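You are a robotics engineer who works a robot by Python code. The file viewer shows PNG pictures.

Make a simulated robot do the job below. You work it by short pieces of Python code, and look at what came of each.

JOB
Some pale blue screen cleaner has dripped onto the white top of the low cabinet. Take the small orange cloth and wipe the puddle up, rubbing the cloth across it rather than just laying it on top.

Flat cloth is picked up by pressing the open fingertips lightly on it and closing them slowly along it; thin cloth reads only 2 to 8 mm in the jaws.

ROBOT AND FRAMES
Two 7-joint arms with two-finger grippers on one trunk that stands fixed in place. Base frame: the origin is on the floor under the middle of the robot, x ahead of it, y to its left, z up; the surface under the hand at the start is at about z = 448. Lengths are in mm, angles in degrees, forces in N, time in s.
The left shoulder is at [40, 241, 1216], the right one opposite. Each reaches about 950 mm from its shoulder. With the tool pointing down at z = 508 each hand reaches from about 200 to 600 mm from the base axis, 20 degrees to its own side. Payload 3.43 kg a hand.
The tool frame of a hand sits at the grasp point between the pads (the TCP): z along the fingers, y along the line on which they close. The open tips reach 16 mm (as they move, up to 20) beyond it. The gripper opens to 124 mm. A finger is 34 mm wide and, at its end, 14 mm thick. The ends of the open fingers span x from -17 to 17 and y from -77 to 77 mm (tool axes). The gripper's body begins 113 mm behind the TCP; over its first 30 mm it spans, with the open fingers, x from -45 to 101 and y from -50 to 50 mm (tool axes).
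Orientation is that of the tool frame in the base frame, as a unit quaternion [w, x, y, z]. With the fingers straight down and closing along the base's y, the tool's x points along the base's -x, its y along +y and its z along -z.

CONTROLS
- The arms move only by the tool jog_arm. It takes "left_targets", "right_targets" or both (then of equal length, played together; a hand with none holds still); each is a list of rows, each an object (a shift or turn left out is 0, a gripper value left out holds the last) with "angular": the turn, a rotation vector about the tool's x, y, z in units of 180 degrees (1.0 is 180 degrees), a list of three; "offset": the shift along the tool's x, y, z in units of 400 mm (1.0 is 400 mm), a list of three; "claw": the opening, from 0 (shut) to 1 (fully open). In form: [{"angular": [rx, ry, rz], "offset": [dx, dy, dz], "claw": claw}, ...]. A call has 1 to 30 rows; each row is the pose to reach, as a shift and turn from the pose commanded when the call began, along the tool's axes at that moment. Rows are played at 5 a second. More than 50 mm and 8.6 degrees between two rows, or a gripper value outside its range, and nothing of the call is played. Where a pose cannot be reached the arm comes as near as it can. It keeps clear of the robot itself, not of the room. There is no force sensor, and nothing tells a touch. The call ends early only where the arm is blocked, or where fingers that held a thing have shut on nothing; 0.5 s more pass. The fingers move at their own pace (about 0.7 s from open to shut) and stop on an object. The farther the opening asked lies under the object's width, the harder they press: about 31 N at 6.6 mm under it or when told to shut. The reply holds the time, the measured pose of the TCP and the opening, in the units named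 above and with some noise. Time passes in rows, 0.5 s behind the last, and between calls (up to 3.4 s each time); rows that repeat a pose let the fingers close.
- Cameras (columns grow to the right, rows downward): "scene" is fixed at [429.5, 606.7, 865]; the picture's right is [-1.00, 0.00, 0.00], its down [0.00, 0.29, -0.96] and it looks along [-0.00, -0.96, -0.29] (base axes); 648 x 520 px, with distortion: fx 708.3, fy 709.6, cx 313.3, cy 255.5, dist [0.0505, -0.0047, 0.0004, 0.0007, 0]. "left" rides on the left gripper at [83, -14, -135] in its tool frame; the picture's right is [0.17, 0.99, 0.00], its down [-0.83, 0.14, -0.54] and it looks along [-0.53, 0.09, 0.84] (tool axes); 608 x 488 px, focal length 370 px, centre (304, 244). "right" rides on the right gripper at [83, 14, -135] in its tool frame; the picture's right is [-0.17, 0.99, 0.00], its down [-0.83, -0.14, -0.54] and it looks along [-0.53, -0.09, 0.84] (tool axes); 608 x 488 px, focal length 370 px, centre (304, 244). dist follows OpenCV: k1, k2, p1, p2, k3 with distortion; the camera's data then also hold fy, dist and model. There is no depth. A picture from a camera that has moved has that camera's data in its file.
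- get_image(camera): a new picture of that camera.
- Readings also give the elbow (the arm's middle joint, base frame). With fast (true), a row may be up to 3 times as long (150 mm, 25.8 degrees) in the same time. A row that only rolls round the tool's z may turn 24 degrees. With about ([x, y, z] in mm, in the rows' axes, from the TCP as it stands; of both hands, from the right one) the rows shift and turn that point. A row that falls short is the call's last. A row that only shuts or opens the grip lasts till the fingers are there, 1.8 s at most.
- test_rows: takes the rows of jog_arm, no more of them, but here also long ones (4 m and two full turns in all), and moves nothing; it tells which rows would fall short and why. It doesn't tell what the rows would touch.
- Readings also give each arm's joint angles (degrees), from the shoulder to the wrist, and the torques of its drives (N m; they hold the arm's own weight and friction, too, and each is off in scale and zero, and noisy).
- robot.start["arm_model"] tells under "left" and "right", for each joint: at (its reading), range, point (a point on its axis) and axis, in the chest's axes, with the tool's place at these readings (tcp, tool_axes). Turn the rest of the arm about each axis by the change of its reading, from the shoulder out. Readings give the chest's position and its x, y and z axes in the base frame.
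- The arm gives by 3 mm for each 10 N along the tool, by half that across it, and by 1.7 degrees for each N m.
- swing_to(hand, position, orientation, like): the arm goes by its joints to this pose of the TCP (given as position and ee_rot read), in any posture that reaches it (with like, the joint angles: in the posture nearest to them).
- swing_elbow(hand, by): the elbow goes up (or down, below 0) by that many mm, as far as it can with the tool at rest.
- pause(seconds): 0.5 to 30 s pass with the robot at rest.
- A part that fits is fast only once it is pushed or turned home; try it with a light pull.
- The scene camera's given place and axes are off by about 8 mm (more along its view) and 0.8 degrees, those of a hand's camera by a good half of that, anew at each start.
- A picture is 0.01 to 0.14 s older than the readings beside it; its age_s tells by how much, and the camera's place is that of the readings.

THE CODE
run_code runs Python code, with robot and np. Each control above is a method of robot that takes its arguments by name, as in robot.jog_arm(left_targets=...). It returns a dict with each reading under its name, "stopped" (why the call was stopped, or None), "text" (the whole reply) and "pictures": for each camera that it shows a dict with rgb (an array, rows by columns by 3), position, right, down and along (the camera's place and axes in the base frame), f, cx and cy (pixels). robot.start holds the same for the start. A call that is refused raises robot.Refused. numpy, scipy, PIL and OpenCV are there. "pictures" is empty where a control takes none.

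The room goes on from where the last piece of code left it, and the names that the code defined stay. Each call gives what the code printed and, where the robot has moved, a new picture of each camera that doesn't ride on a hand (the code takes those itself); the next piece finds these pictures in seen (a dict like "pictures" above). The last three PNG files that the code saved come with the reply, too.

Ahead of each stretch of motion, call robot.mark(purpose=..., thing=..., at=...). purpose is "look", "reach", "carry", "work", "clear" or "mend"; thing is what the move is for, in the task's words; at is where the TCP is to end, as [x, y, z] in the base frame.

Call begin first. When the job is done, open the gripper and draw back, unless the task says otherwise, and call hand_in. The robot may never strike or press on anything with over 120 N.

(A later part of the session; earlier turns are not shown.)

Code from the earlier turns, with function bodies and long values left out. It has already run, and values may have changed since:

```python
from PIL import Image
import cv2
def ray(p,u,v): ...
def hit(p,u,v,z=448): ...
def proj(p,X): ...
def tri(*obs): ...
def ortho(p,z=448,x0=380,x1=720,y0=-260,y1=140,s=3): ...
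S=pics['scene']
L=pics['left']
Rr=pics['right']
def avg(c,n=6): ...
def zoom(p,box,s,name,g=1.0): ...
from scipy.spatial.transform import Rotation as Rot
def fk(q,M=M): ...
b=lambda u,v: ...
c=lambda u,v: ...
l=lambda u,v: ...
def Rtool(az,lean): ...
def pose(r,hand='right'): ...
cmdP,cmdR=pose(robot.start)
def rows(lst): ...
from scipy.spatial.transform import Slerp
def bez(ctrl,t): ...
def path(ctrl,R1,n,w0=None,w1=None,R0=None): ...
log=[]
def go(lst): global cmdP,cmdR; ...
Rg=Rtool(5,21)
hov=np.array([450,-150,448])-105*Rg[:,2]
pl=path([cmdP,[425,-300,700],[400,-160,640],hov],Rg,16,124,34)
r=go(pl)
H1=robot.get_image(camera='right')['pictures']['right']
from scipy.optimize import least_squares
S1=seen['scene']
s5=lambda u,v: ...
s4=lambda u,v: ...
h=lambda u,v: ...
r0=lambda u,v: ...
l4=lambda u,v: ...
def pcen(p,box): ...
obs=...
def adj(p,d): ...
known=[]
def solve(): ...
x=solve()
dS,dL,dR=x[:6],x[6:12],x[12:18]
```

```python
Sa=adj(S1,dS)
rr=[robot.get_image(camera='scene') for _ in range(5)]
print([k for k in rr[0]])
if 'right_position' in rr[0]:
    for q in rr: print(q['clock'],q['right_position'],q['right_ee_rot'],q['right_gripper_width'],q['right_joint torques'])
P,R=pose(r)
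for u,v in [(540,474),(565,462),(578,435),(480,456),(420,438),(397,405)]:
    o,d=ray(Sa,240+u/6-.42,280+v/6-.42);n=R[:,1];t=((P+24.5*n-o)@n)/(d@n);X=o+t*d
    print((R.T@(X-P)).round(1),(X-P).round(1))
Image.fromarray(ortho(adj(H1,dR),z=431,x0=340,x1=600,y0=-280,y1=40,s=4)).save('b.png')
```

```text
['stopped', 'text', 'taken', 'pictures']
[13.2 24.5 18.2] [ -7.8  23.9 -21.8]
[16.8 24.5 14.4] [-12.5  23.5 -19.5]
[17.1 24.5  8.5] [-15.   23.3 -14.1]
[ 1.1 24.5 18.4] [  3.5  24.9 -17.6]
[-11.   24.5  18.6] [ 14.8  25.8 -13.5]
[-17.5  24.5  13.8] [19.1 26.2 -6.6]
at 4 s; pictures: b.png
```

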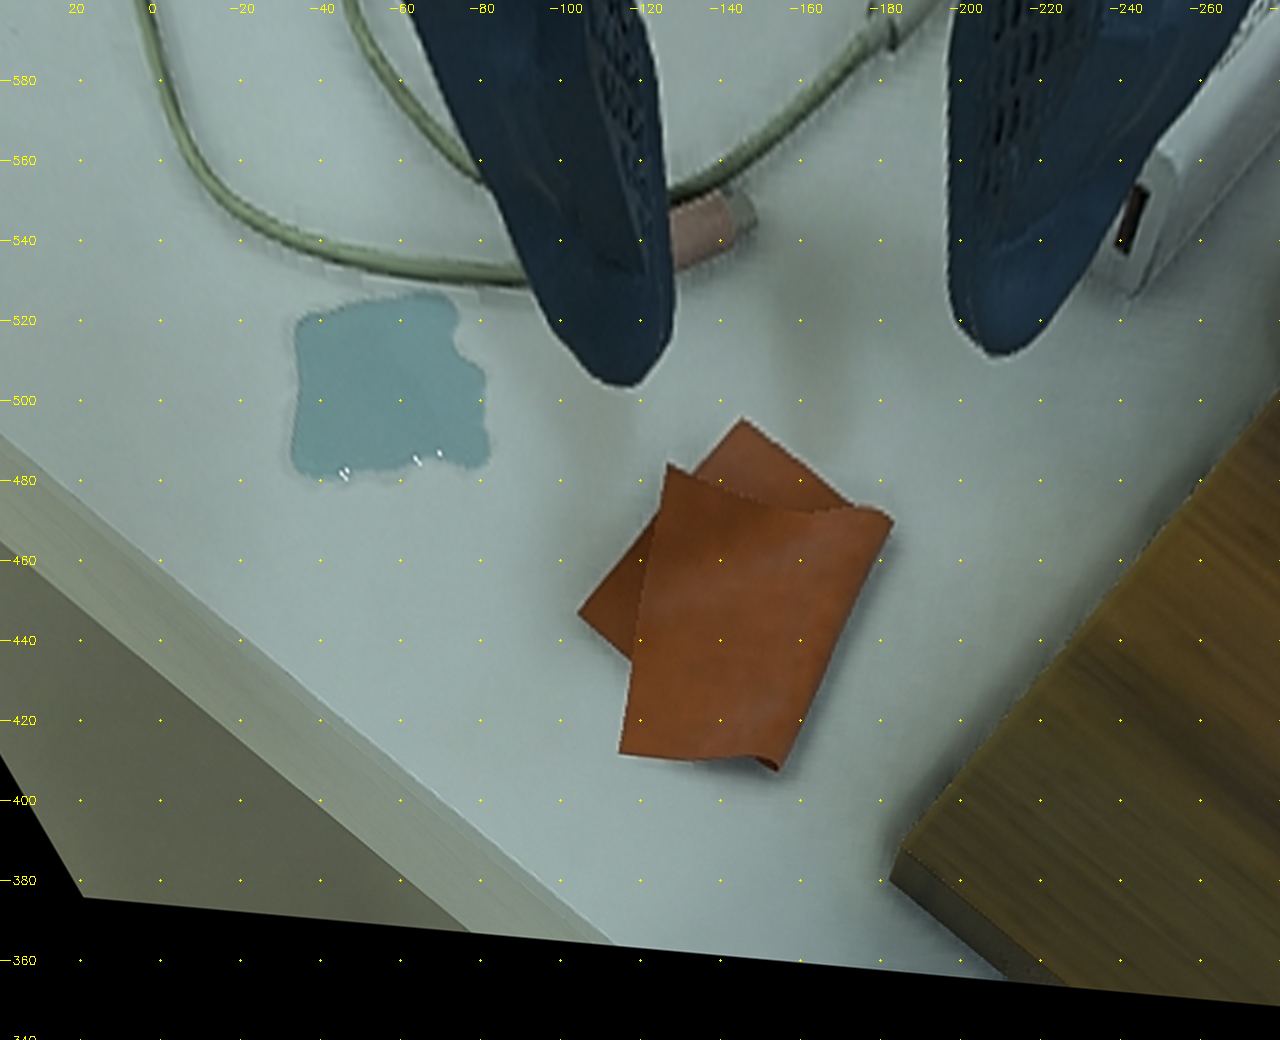

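```python
Rg=Rtool(-3,20)
robot.mark(purpose='reach',thing='small orange cloth',at=[456,-149,452.5])
pl=path([cmdP,[440,-150,495],[456,-149,470],[456,-149,452.5]],Rg,10,34,30)
r=go(pl)
H2=robot.get_image(camera='right')['pictures']['right']
S2=robot.get_image(camera='scene')['pictures']['scene']
zoom(H2,(180,100,440,330),4,'a.png',1.4)
zoom(S2,(210,350,370,490),6,'b.png',1.5)
```

```text
stopped None cmd [ 456.  -149.   452.5]
clock 6.3
right_position [455.6, -148.9, 454.1]
right_ee_rot [0.175, 0.025, 0.984, -0.005]
right_gripper_width 28.7
right_joint angles [19.2, 17.4, -63.1, 60.9, 23.3, -53.9, 74.9]
right_joint torques [11.29, 0.34, 4.06, 5.45, -0.25, -0.07, -0.17]
at 6 s; pictures: scene, a.png, b.png
```

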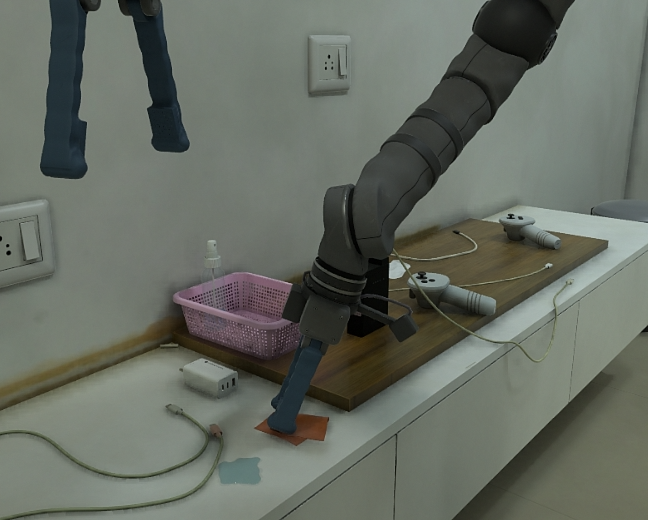

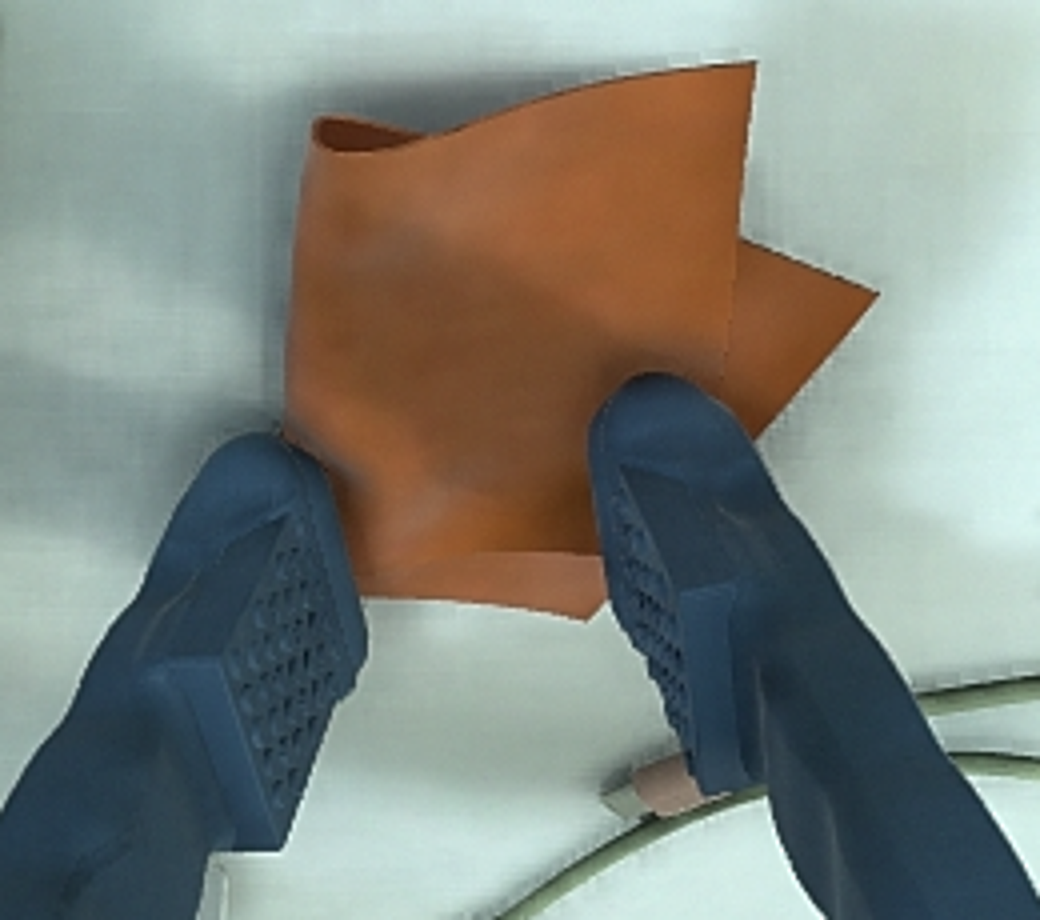

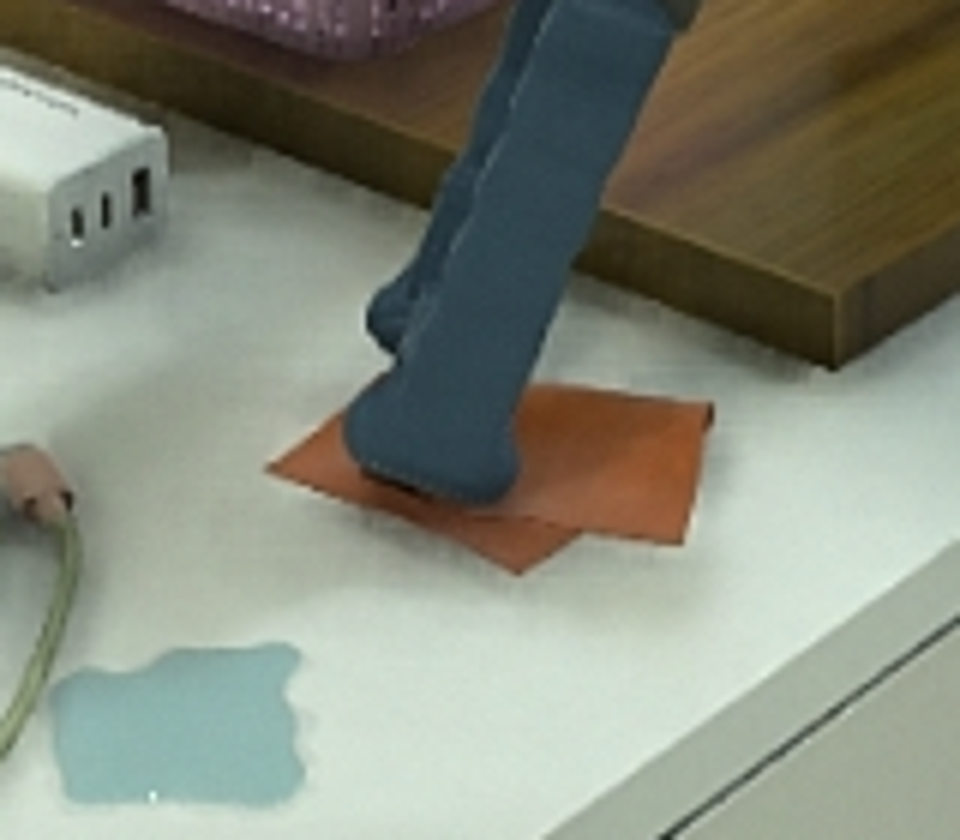

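```python
zoom(H2,(0,0,608,488),2,'a.png',1.2)
for zz in [427,428,429,430,431,432]:
    a1=ortho(adj(H1,dR),z=zz,x0=470,x1=535,y0=-95,y1=-20,s=4).astype(float);a2=ortho(adj(H2,dR),z=zz,x0=470,x1=535,y0=-95,y1=-20,s=4).astype(float)
    o=[]
    for a in (a1,a2):
        m=cv2.GaussianBlur((a[...,2]-a[...,0])/(a.sum(-1)+1),(0,0),2);t=(np.percentile(m,85)+np.percentile(m,35))/2
        n,lab,st,ce=cv2.connectedComponentsWithStats((m>t).astype(np.uint8));k=1+st[1:,4].argmax()
        o.append((round(535-ce[k][1]/4,1),round(-20-ce[k][0]/4,1),st[k,4]/16))
    print(zz,o)
def jac(q):
    P0=fk(q)[0];J=[]
    for i in range(7):
        q2=list(q);q2[i]+=.01;J.append((fk(q2)[0]-P0)/np.radians(.01)/1000)
    return np.array(J)
for rr_ in [robot.start]+log:
    q=rr_['right_joint angles'];print(jac(q)[:,2].round(3),rr_['right_joint torques'],fk(q)[0].round(1))
```

```text
427 [(np.float64(506.9), np.float64(-54.5), np.float64(1893.125)), (np.float64(508.9), np.float64(-54.9), np.float64(1928.375))]
428 [(np.float64(505.9), np.float64(-55.0), np.float64(1878.125)), (np.float64(507.5), np.float64(-55.5), np.float64(1905.5))]
429 [(np.float64(504.9), np.float64(-55.4), np.float64(1860.4375)), (np.float64(506.1), np.float64(-56.2), np.float64(1880.125))]
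430 [(np.float64(503.8), np.float64(-55.9), np.float64(1840.1875)), (np.float64(504.6), np.float64(-56.8), np.float64(1850.25))]
431 [(np.float64(502.8), np.float64(-56.3), np.float64(1822.875)), (np.float64(503.2), np.float64(-57.4), np.float64(1819.5))]
432 [(np.float64(501.8), np.float64(-56.8), np.float64(1805.0625)), (np.float64(501.7), np.float64(-58.0), np.float64(1789.3125))]
[0.394 0.239 0.315 0.131 0.    0.    0.   ] [10.82, 15.9, 9.64, 3.28, -0.1, -0.05, -0.21] [ 434.1 -494.6  702.2]
[ 0.373 -0.085  0.209  0.314 -0.064  0.018  0.   ] [9.12, 2.74, 5.03, 6.71, -0.42, 0.06, -0.18] [ 412.6 -153.7  547.9]
[ 0.416 -0.085  0.153  0.262 -0.053  0.019  0.   ] [11.29, 0.34, 4.06, 5.45, -0.25, -0.07, -0.17] [ 456.3 -150.7  452.9]
at 6 s; pictures: a.png
```

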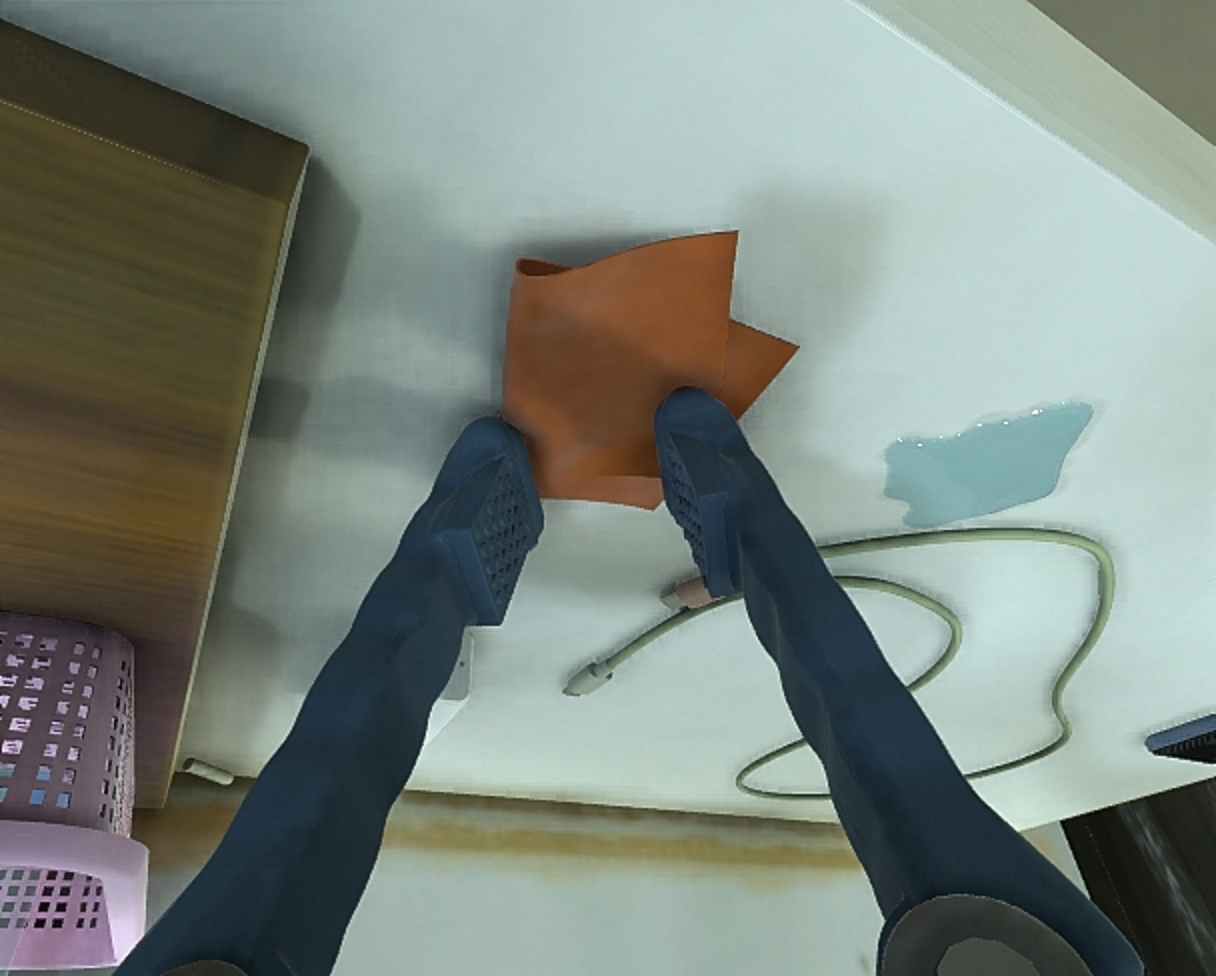

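```python
G=np.array([456,-149,451.])
robot.mark(purpose='reach',thing='small orange cloth',at=G.tolist())
r=go([(G,Rg,None)]+[(G,Rg,w) for w in [26,22,18,14,10,5,0,0]])
def look(sbox=(190,350,370,500)):
    global H,Sx
    H=robot.get_image(camera='right')['pictures']['right']
    Sx=robot.get_image(camera='scene')['pictures']['scene']
    zoom(H,(130,70,480,350),3,'a.png',1.4)
    zoom(Sx,sbox,6,'b.png',1.5)
look()
```

```text
stopped None cmd [ 456. -149.  451.]
clock 37.2
right_position [456.1, -148.3, 452.0]
right_ee_rot [0.175, 0.026, 0.984, -0.006]
right_gripper_width 2.7
right_joint angles [19.2, 17.1, -63.1, 60.5, 23.0, -53.7, 74.9]
right_joint torques [11.63, 0.24, 4.31, 5.95, -0.24, -0.09, -0.22]
at 38 s; pictures: scene, a.png, b.png
```

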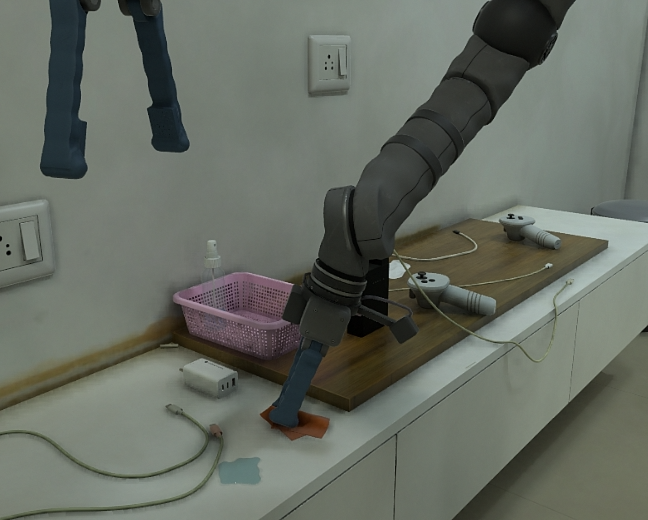

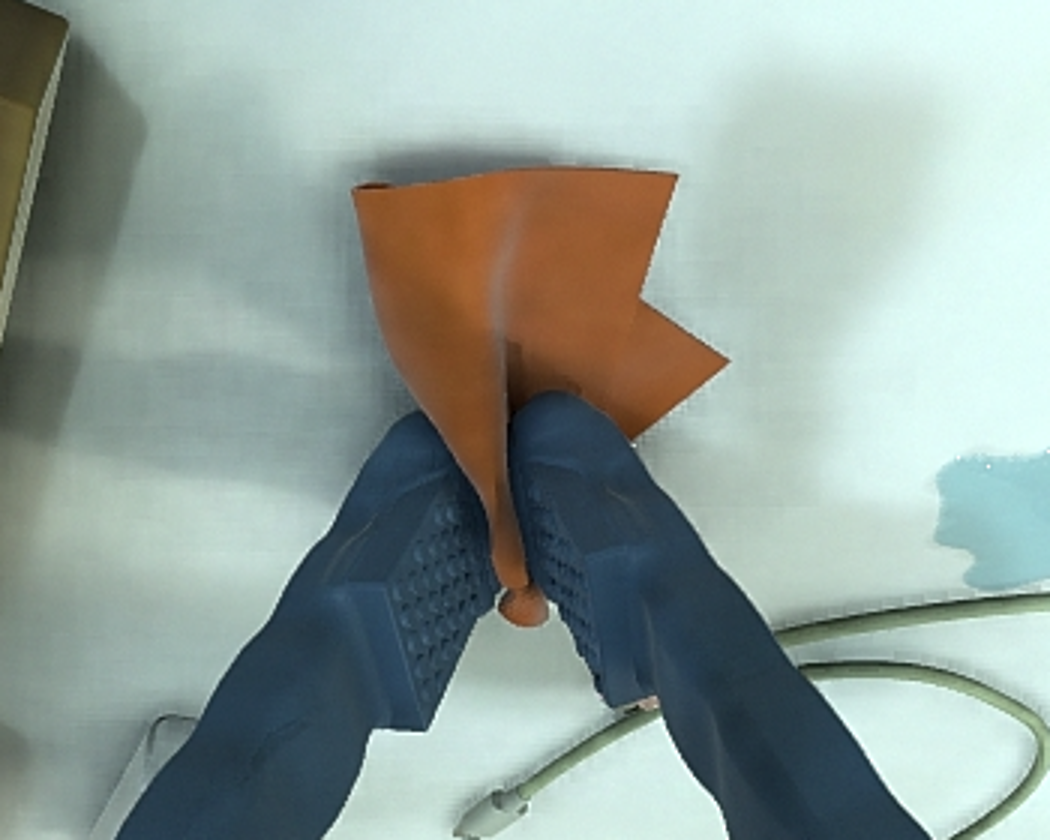

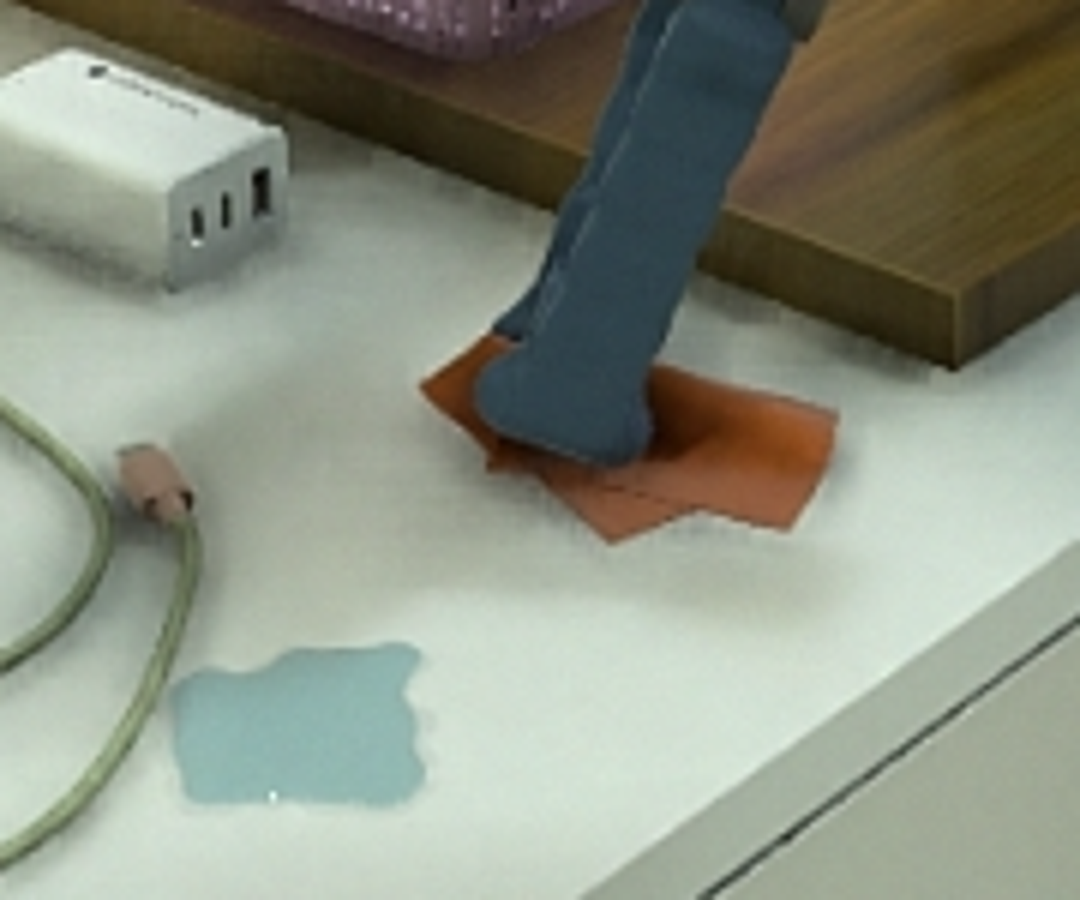

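```python
Rw=Rtool(8,20)
print(robot.test_rows(right_targets=rows([([508,-108,450],Rw,None),([508,-25,449],Rw,None),([520,-25,449],Rw,None),([526,-35,449],Rw,None)]))['text'])
robot.mark(purpose='carry',thing='small orange cloth',at=[508,-108,451])
r=go(path([cmdP,[456,-149,485],[508,-112,485],[508,-108,451]],Rw,9))
look()
```

```text
every row is in reach
stopped None cmd [ 508. -108.  451.]
clock 40.9
right_position [508.6, -108.8, 451.6]
right_ee_rot [0.173, -0.068, 0.982, 0.01]
right_gripper_width 2.7
right_joint angles [27.3, 9.4, -66.8, 45.4, 30.4, -45.0, 56.6]
right_joint torques [14.31, -1.98, 3.19, 4.67, -0.14, 0.11, -0.22]
at 41 s; pictures: scene, a.png, b.png
```

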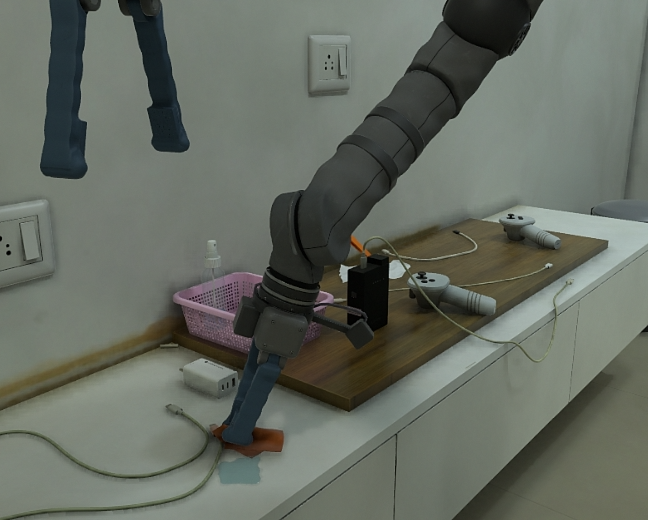

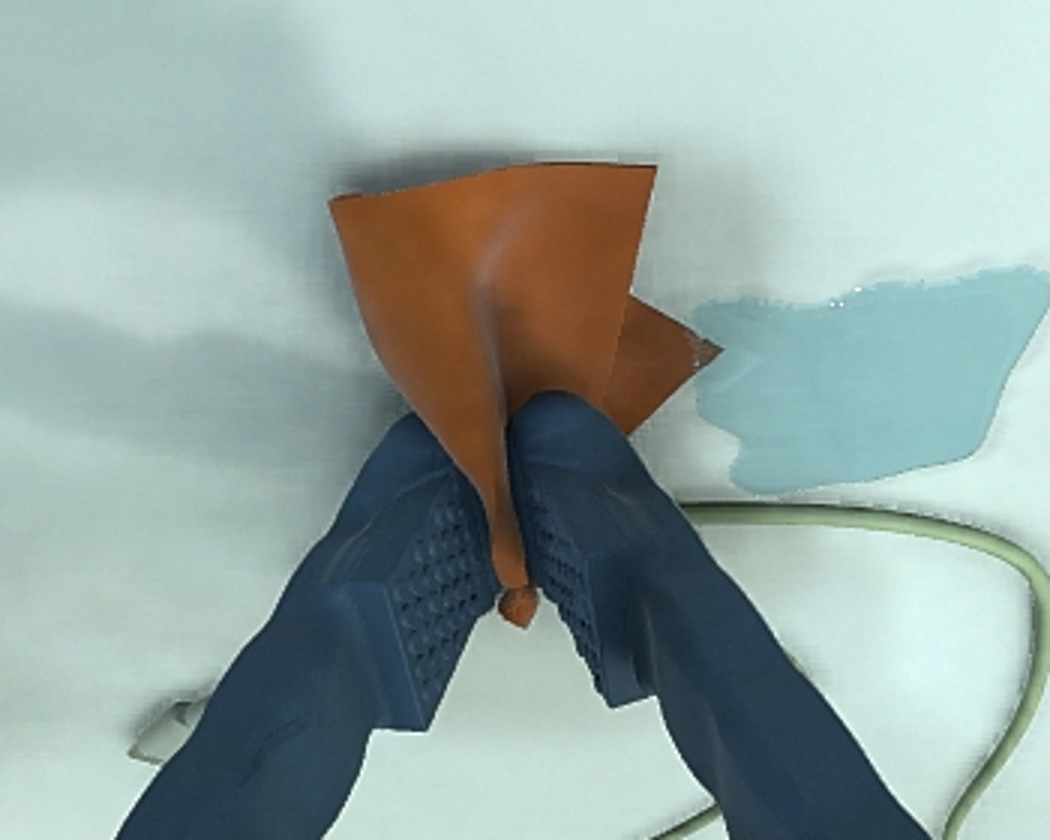

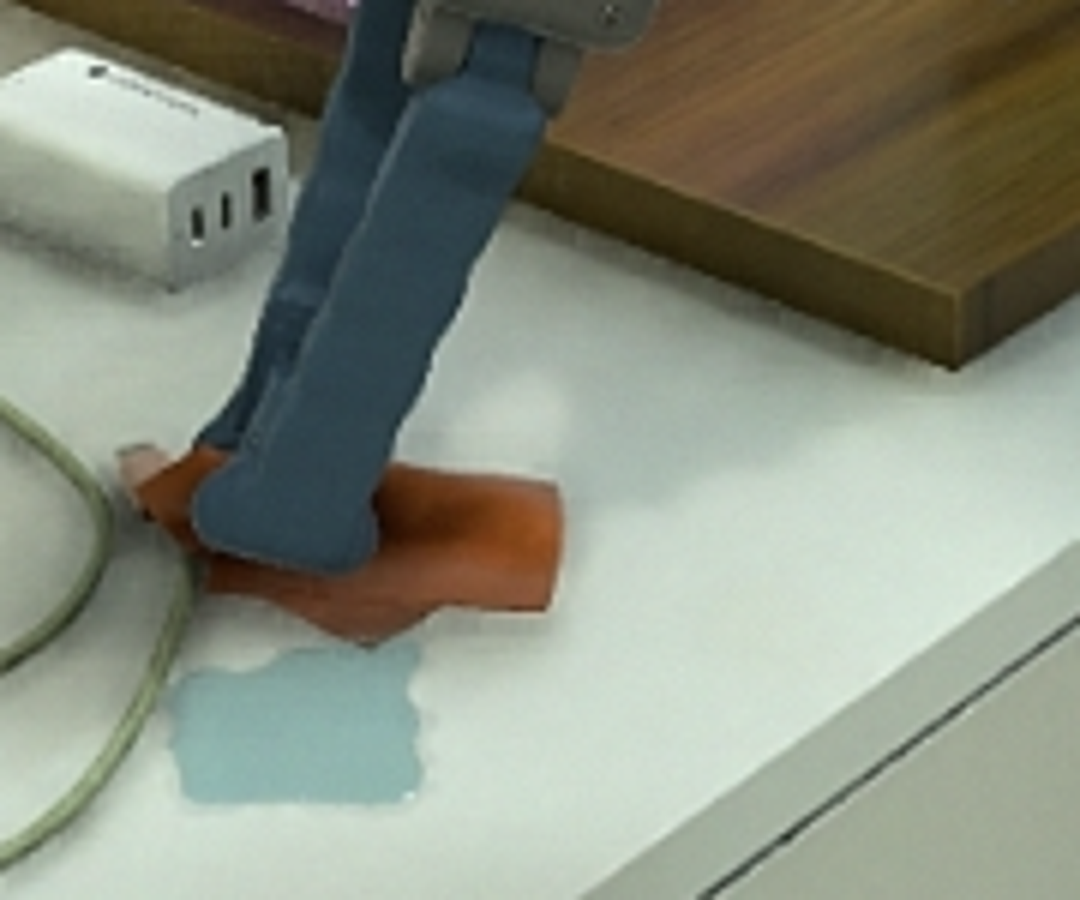

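```python
robot.mark(purpose='work',thing='puddle of screen cleaner',at=[512,-112,449.5])
pl=path([cmdP,[506,-100,448.8],[506,-55,449.5],[508,-28,449.5]],Rw,10)+path([[508,-28,449.5],[518,-30,449.5],[515,-80,449.5],[512,-112,449.5]],Rw,10)
r=go(pl)
look()
print(jac(r['right_joint angles'])[:,2].round(3))
```

```text
stopped None cmd [ 512.  -112.   449.5]
clock 45.8
right_position [510.8, -112.3, 449.4]
right_ee_rot [0.173, -0.069, 0.982, 0.011]
right_gripper_width 2.7
right_joint angles [28.1, 9.3, -67.7, 44.1, 31.4, -44.0, 56.1]
right_joint torques [13.8, -0.78, 3.61, 4.03, -0.24, -0.11, -0.25]
[ 0.472 -0.114  0.136  0.234 -0.036  0.04   0.   ]
at 46 s; pictures: scene, a.png, b.png
```

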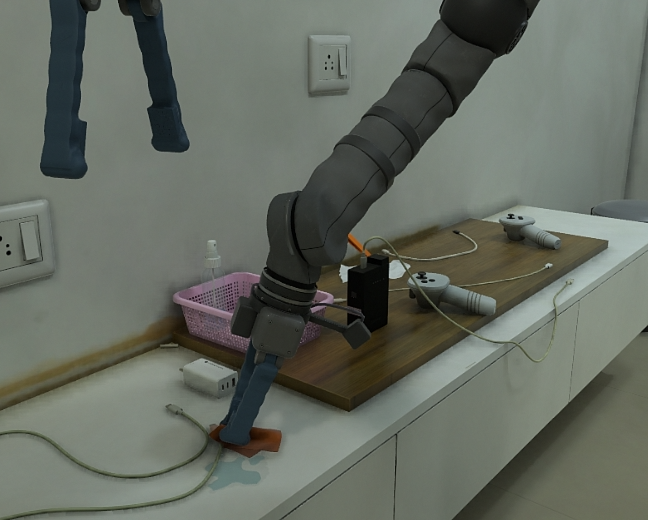

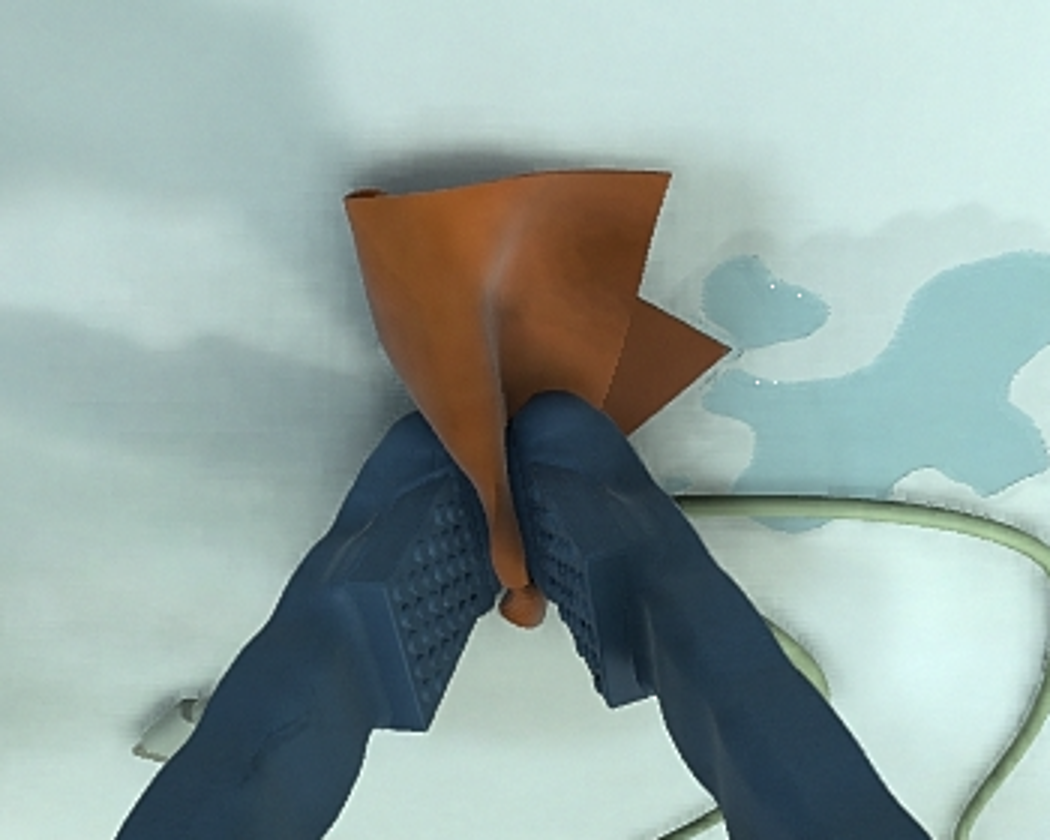

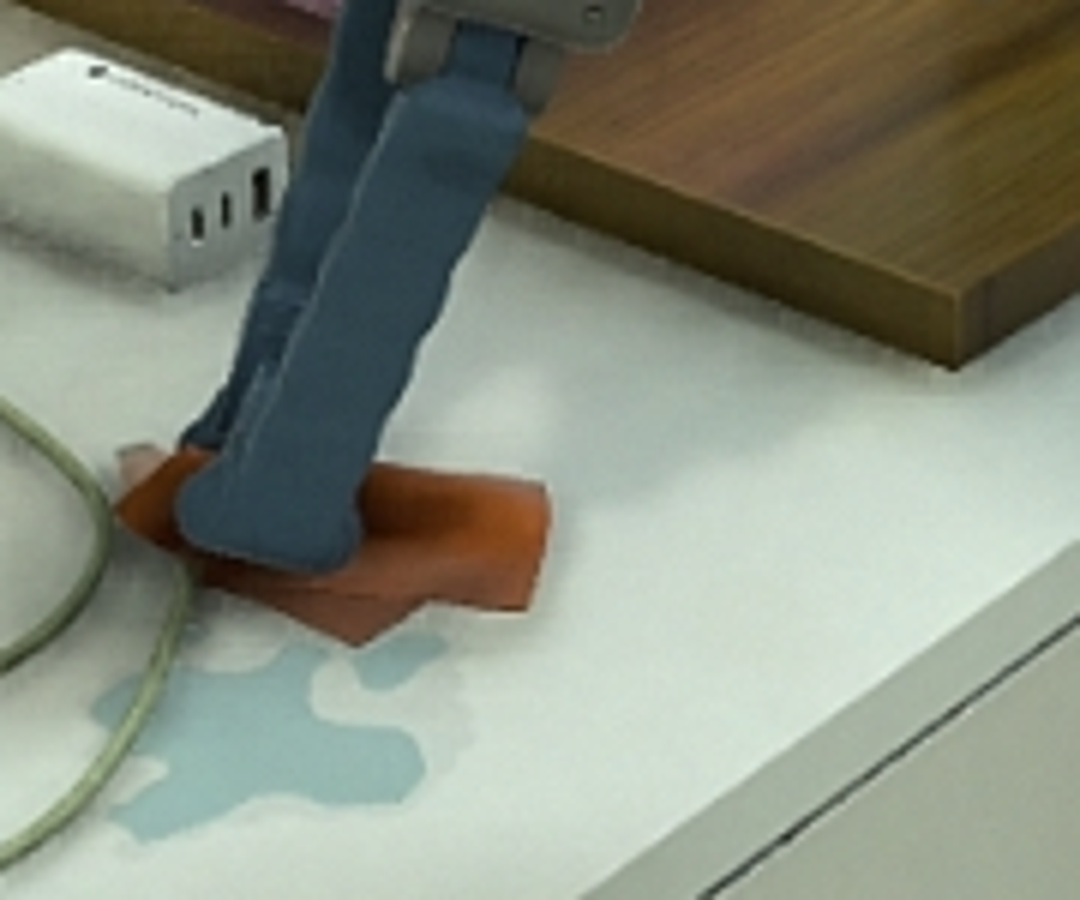

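```python
def maps(ps=None):
    a=ortho(adj(Sx,dS),z=430.3,x0=430,x1=580,y0=-160,y1=20,s=5)
    b_=ortho(adj(H,dR),z=430.3,x0=430,x1=580,y0=-160,y1=20,s=5)
    Image.fromarray(np.clip(a*1.4,0,255).astype(np.uint8)).save('a.png');Image.fromarray(np.clip(b_*1.3,0,255).astype(np.uint8)).save('b.png')
H=robot.get_image(camera='right')['pictures']['right']
Sx=robot.get_image(camera='scene')['pictures']['scene']
maps()
```

```text
at 46 s; pictures: a.png, b.png
```

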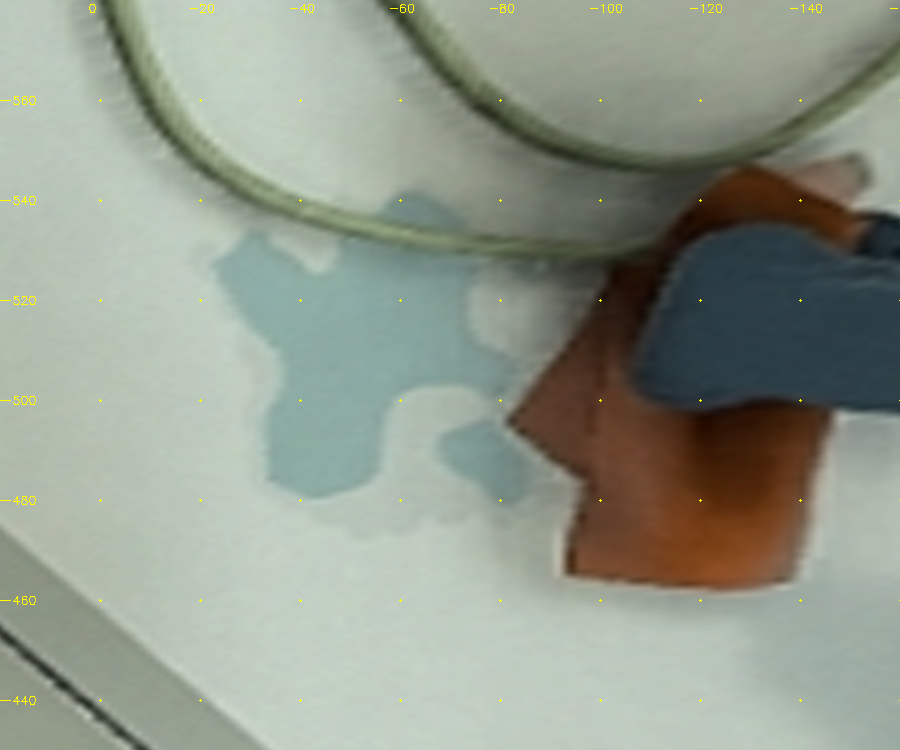

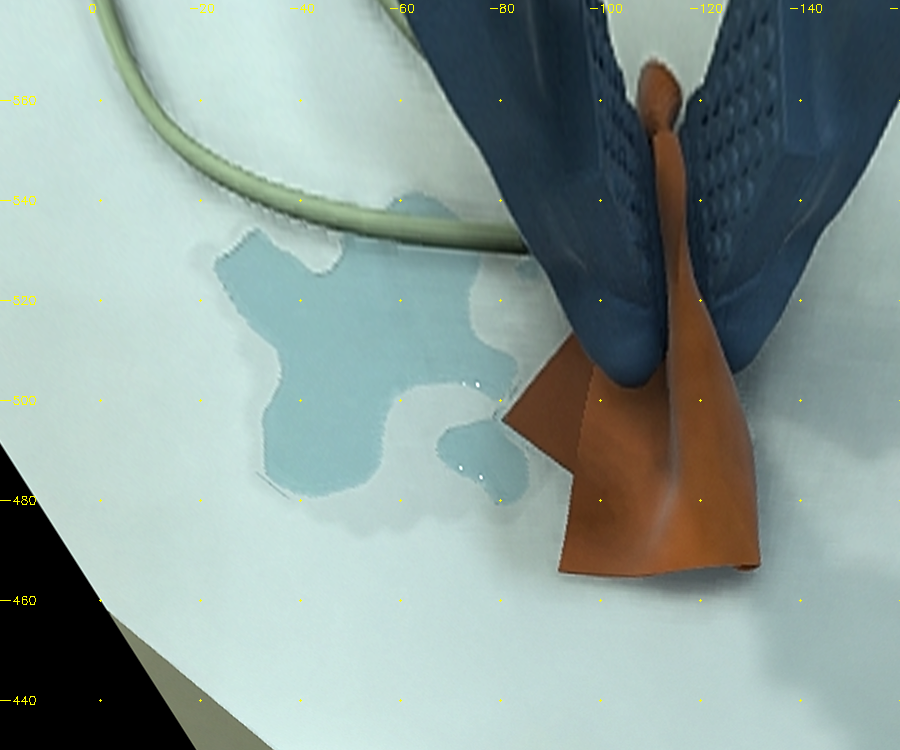

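```python
from scipy.interpolate import CubicSpline,PchipInterpolator
def curve(wps,n,R1=None,ramp=0.1):
    W=np.array(wps,float);d=np.r_[0,np.cumsum(np.linalg.norm(np.diff(W,axis=0),axis=1))]
    cs=PchipInterpolator(d,W)
    t=(np.arange(n)+.5)/n;v=np.minimum(1,np.minimum(t,1-t)/ramp);s=np.cumsum(v)/v.sum()
    sl=Slerp([0,1],Rot.from_matrix([cmdR,cmdR if R1 is None else R1]))
    return [(cs(si*d[-1]),sl(min(si,1)).as_matrix(),None) for si in s]
zw=448.5
pl=curve([cmdP,[520,-92,zw],[522,-55,zw],[522,-30,zw],[510,-24,zw],[498,-38,zw],[497,-80,zw],[497,-115,zw]],30)
print(robot.test_rows(right_targets=rows(pl))['text'])
```

```text
every row is in reach
at 46 s; pictures: scene
```

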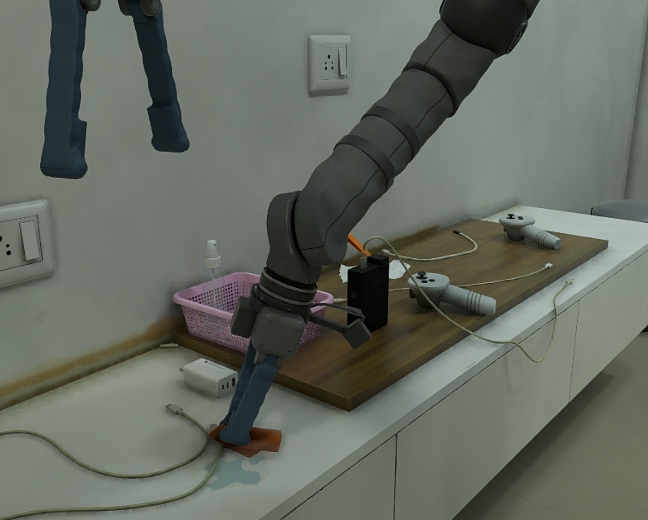

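```python
robot.mark(purpose='work',thing='puddle of screen cleaner',at=[497,-115,zw])
r=go(pl)
look();maps();zoom(H,(130,70,608,350),2,'c.png',1.4)
```

```text
stopped None cmd [ 497.  -115.   448.5]
clock 52.5
right_position [496.6, -114.5, 450.3]
right_ee_rot [0.173, -0.069, 0.982, 0.012]
right_gripper_width 2.7
right_joint angles [26.2, 11.5, -67.7, 48.7, 29.9, -45.7, 58.6]
right_joint torques [11.72, 1.09, 3.82, 3.6, -0.31, -0.3, -0.16]
at 53 s; pictures: scene, a.png, b.png, c.png
```

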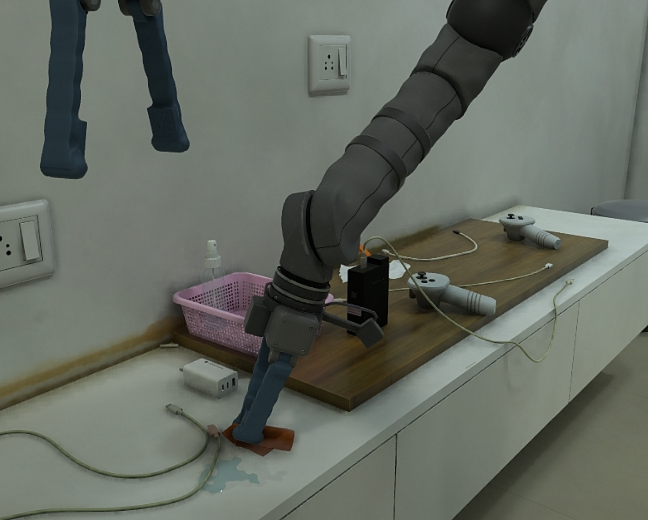

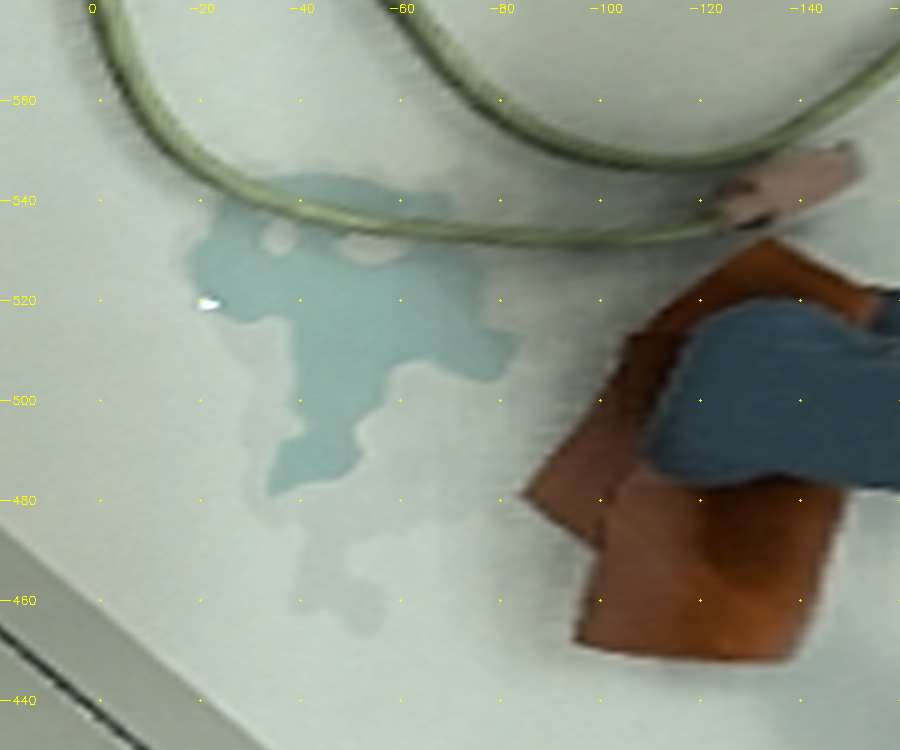

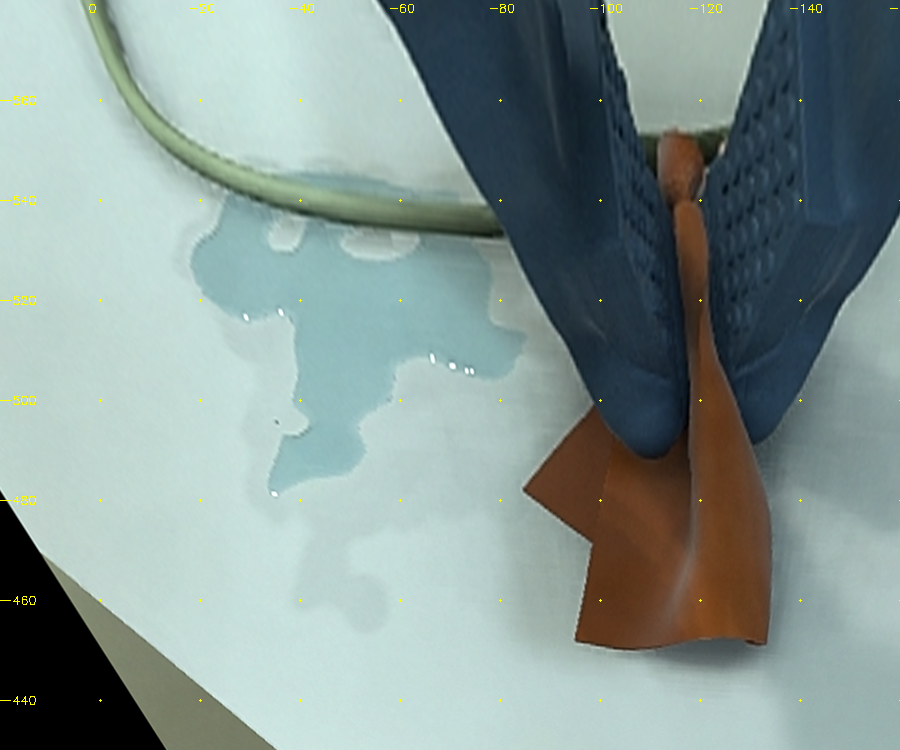

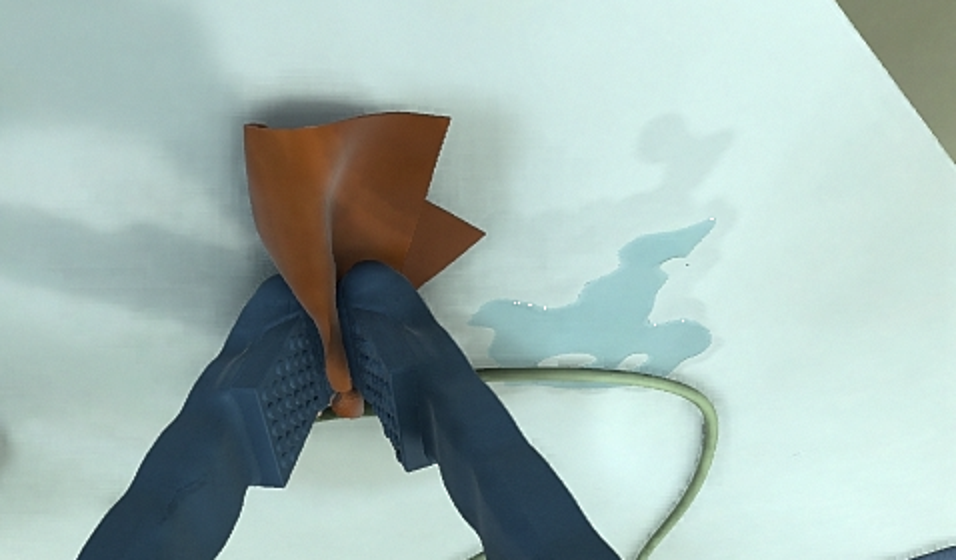

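```python
def col(p,d,X,k=2):
    u,v=proj(adj(p,d),np.array([*X,430.3])).round().astype(int);return p['rgb'][v-k:v+k+1,u-k:u+k+1].reshape(-1,3).mean(0)
for X in [(510,-50),(520,-55),(515,-68),(490,-44),(525,-28),(490,-65),(465,-48)]:
    print(X,[ (col(p,d,X)/col(p,d,(505,-12))).round(2) for p,d in [(S,dS),(Sx,dS),(H2,dR),(H,dR)]])
zoom(H,(230,110,400,300),5,'a.png',1.6)
zoom(Sx,(190,410,310,505),9,'b.png',1.6)
zoom(S,(190,410,310,505),9,'c.png',1.6)
```

```text
(510, -50) [array([0.71, 0.85, 0.88]), array([0.76, 0.87, 0.9 ]), array([0.69, 0.82, 0.86]), array([0.75, 0.86, 0.89])]
(520, -55) [array([0.72, 0.86, 0.89]), array([0.75, 0.86, 0.89]), array([0.69, 0.83, 0.86]), array([0.74, 0.86, 0.89])]
(515, -68) [array([0.73, 0.85, 0.88]), array([0.7 , 0.8 , 0.82]), array([0.69, 0.82, 0.84]), array([0.71, 0.82, 0.84])]
(490, -44) [array([0.72, 0.86, 0.89]), array([0.76, 0.87, 0.9 ]), array([0.7 , 0.84, 0.87]), array([0.75, 0.86, 0.89])]
(525, -28) [array([1.05, 1.05, 1.06]), array([0.78, 0.88, 0.91]), array([1.04, 1.03, 1.05]), array([0.76, 0.86, 0.88])]
(490, -65) [array([0.72, 0.85, 0.88]), array([0.94, 0.94, 0.95]), array([0.71, 0.84, 0.88]), array([0.94, 0.95, 0.96])]
(465, -48) [array([1.05, 1.06, 1.06]), array([0.99, 1.  , 1.01]), array([1.03, 1.04, 1.05]), array([0.96, 0.97, 0.98])]
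at 53 s; pictures: a.png, b.png, c.png
```

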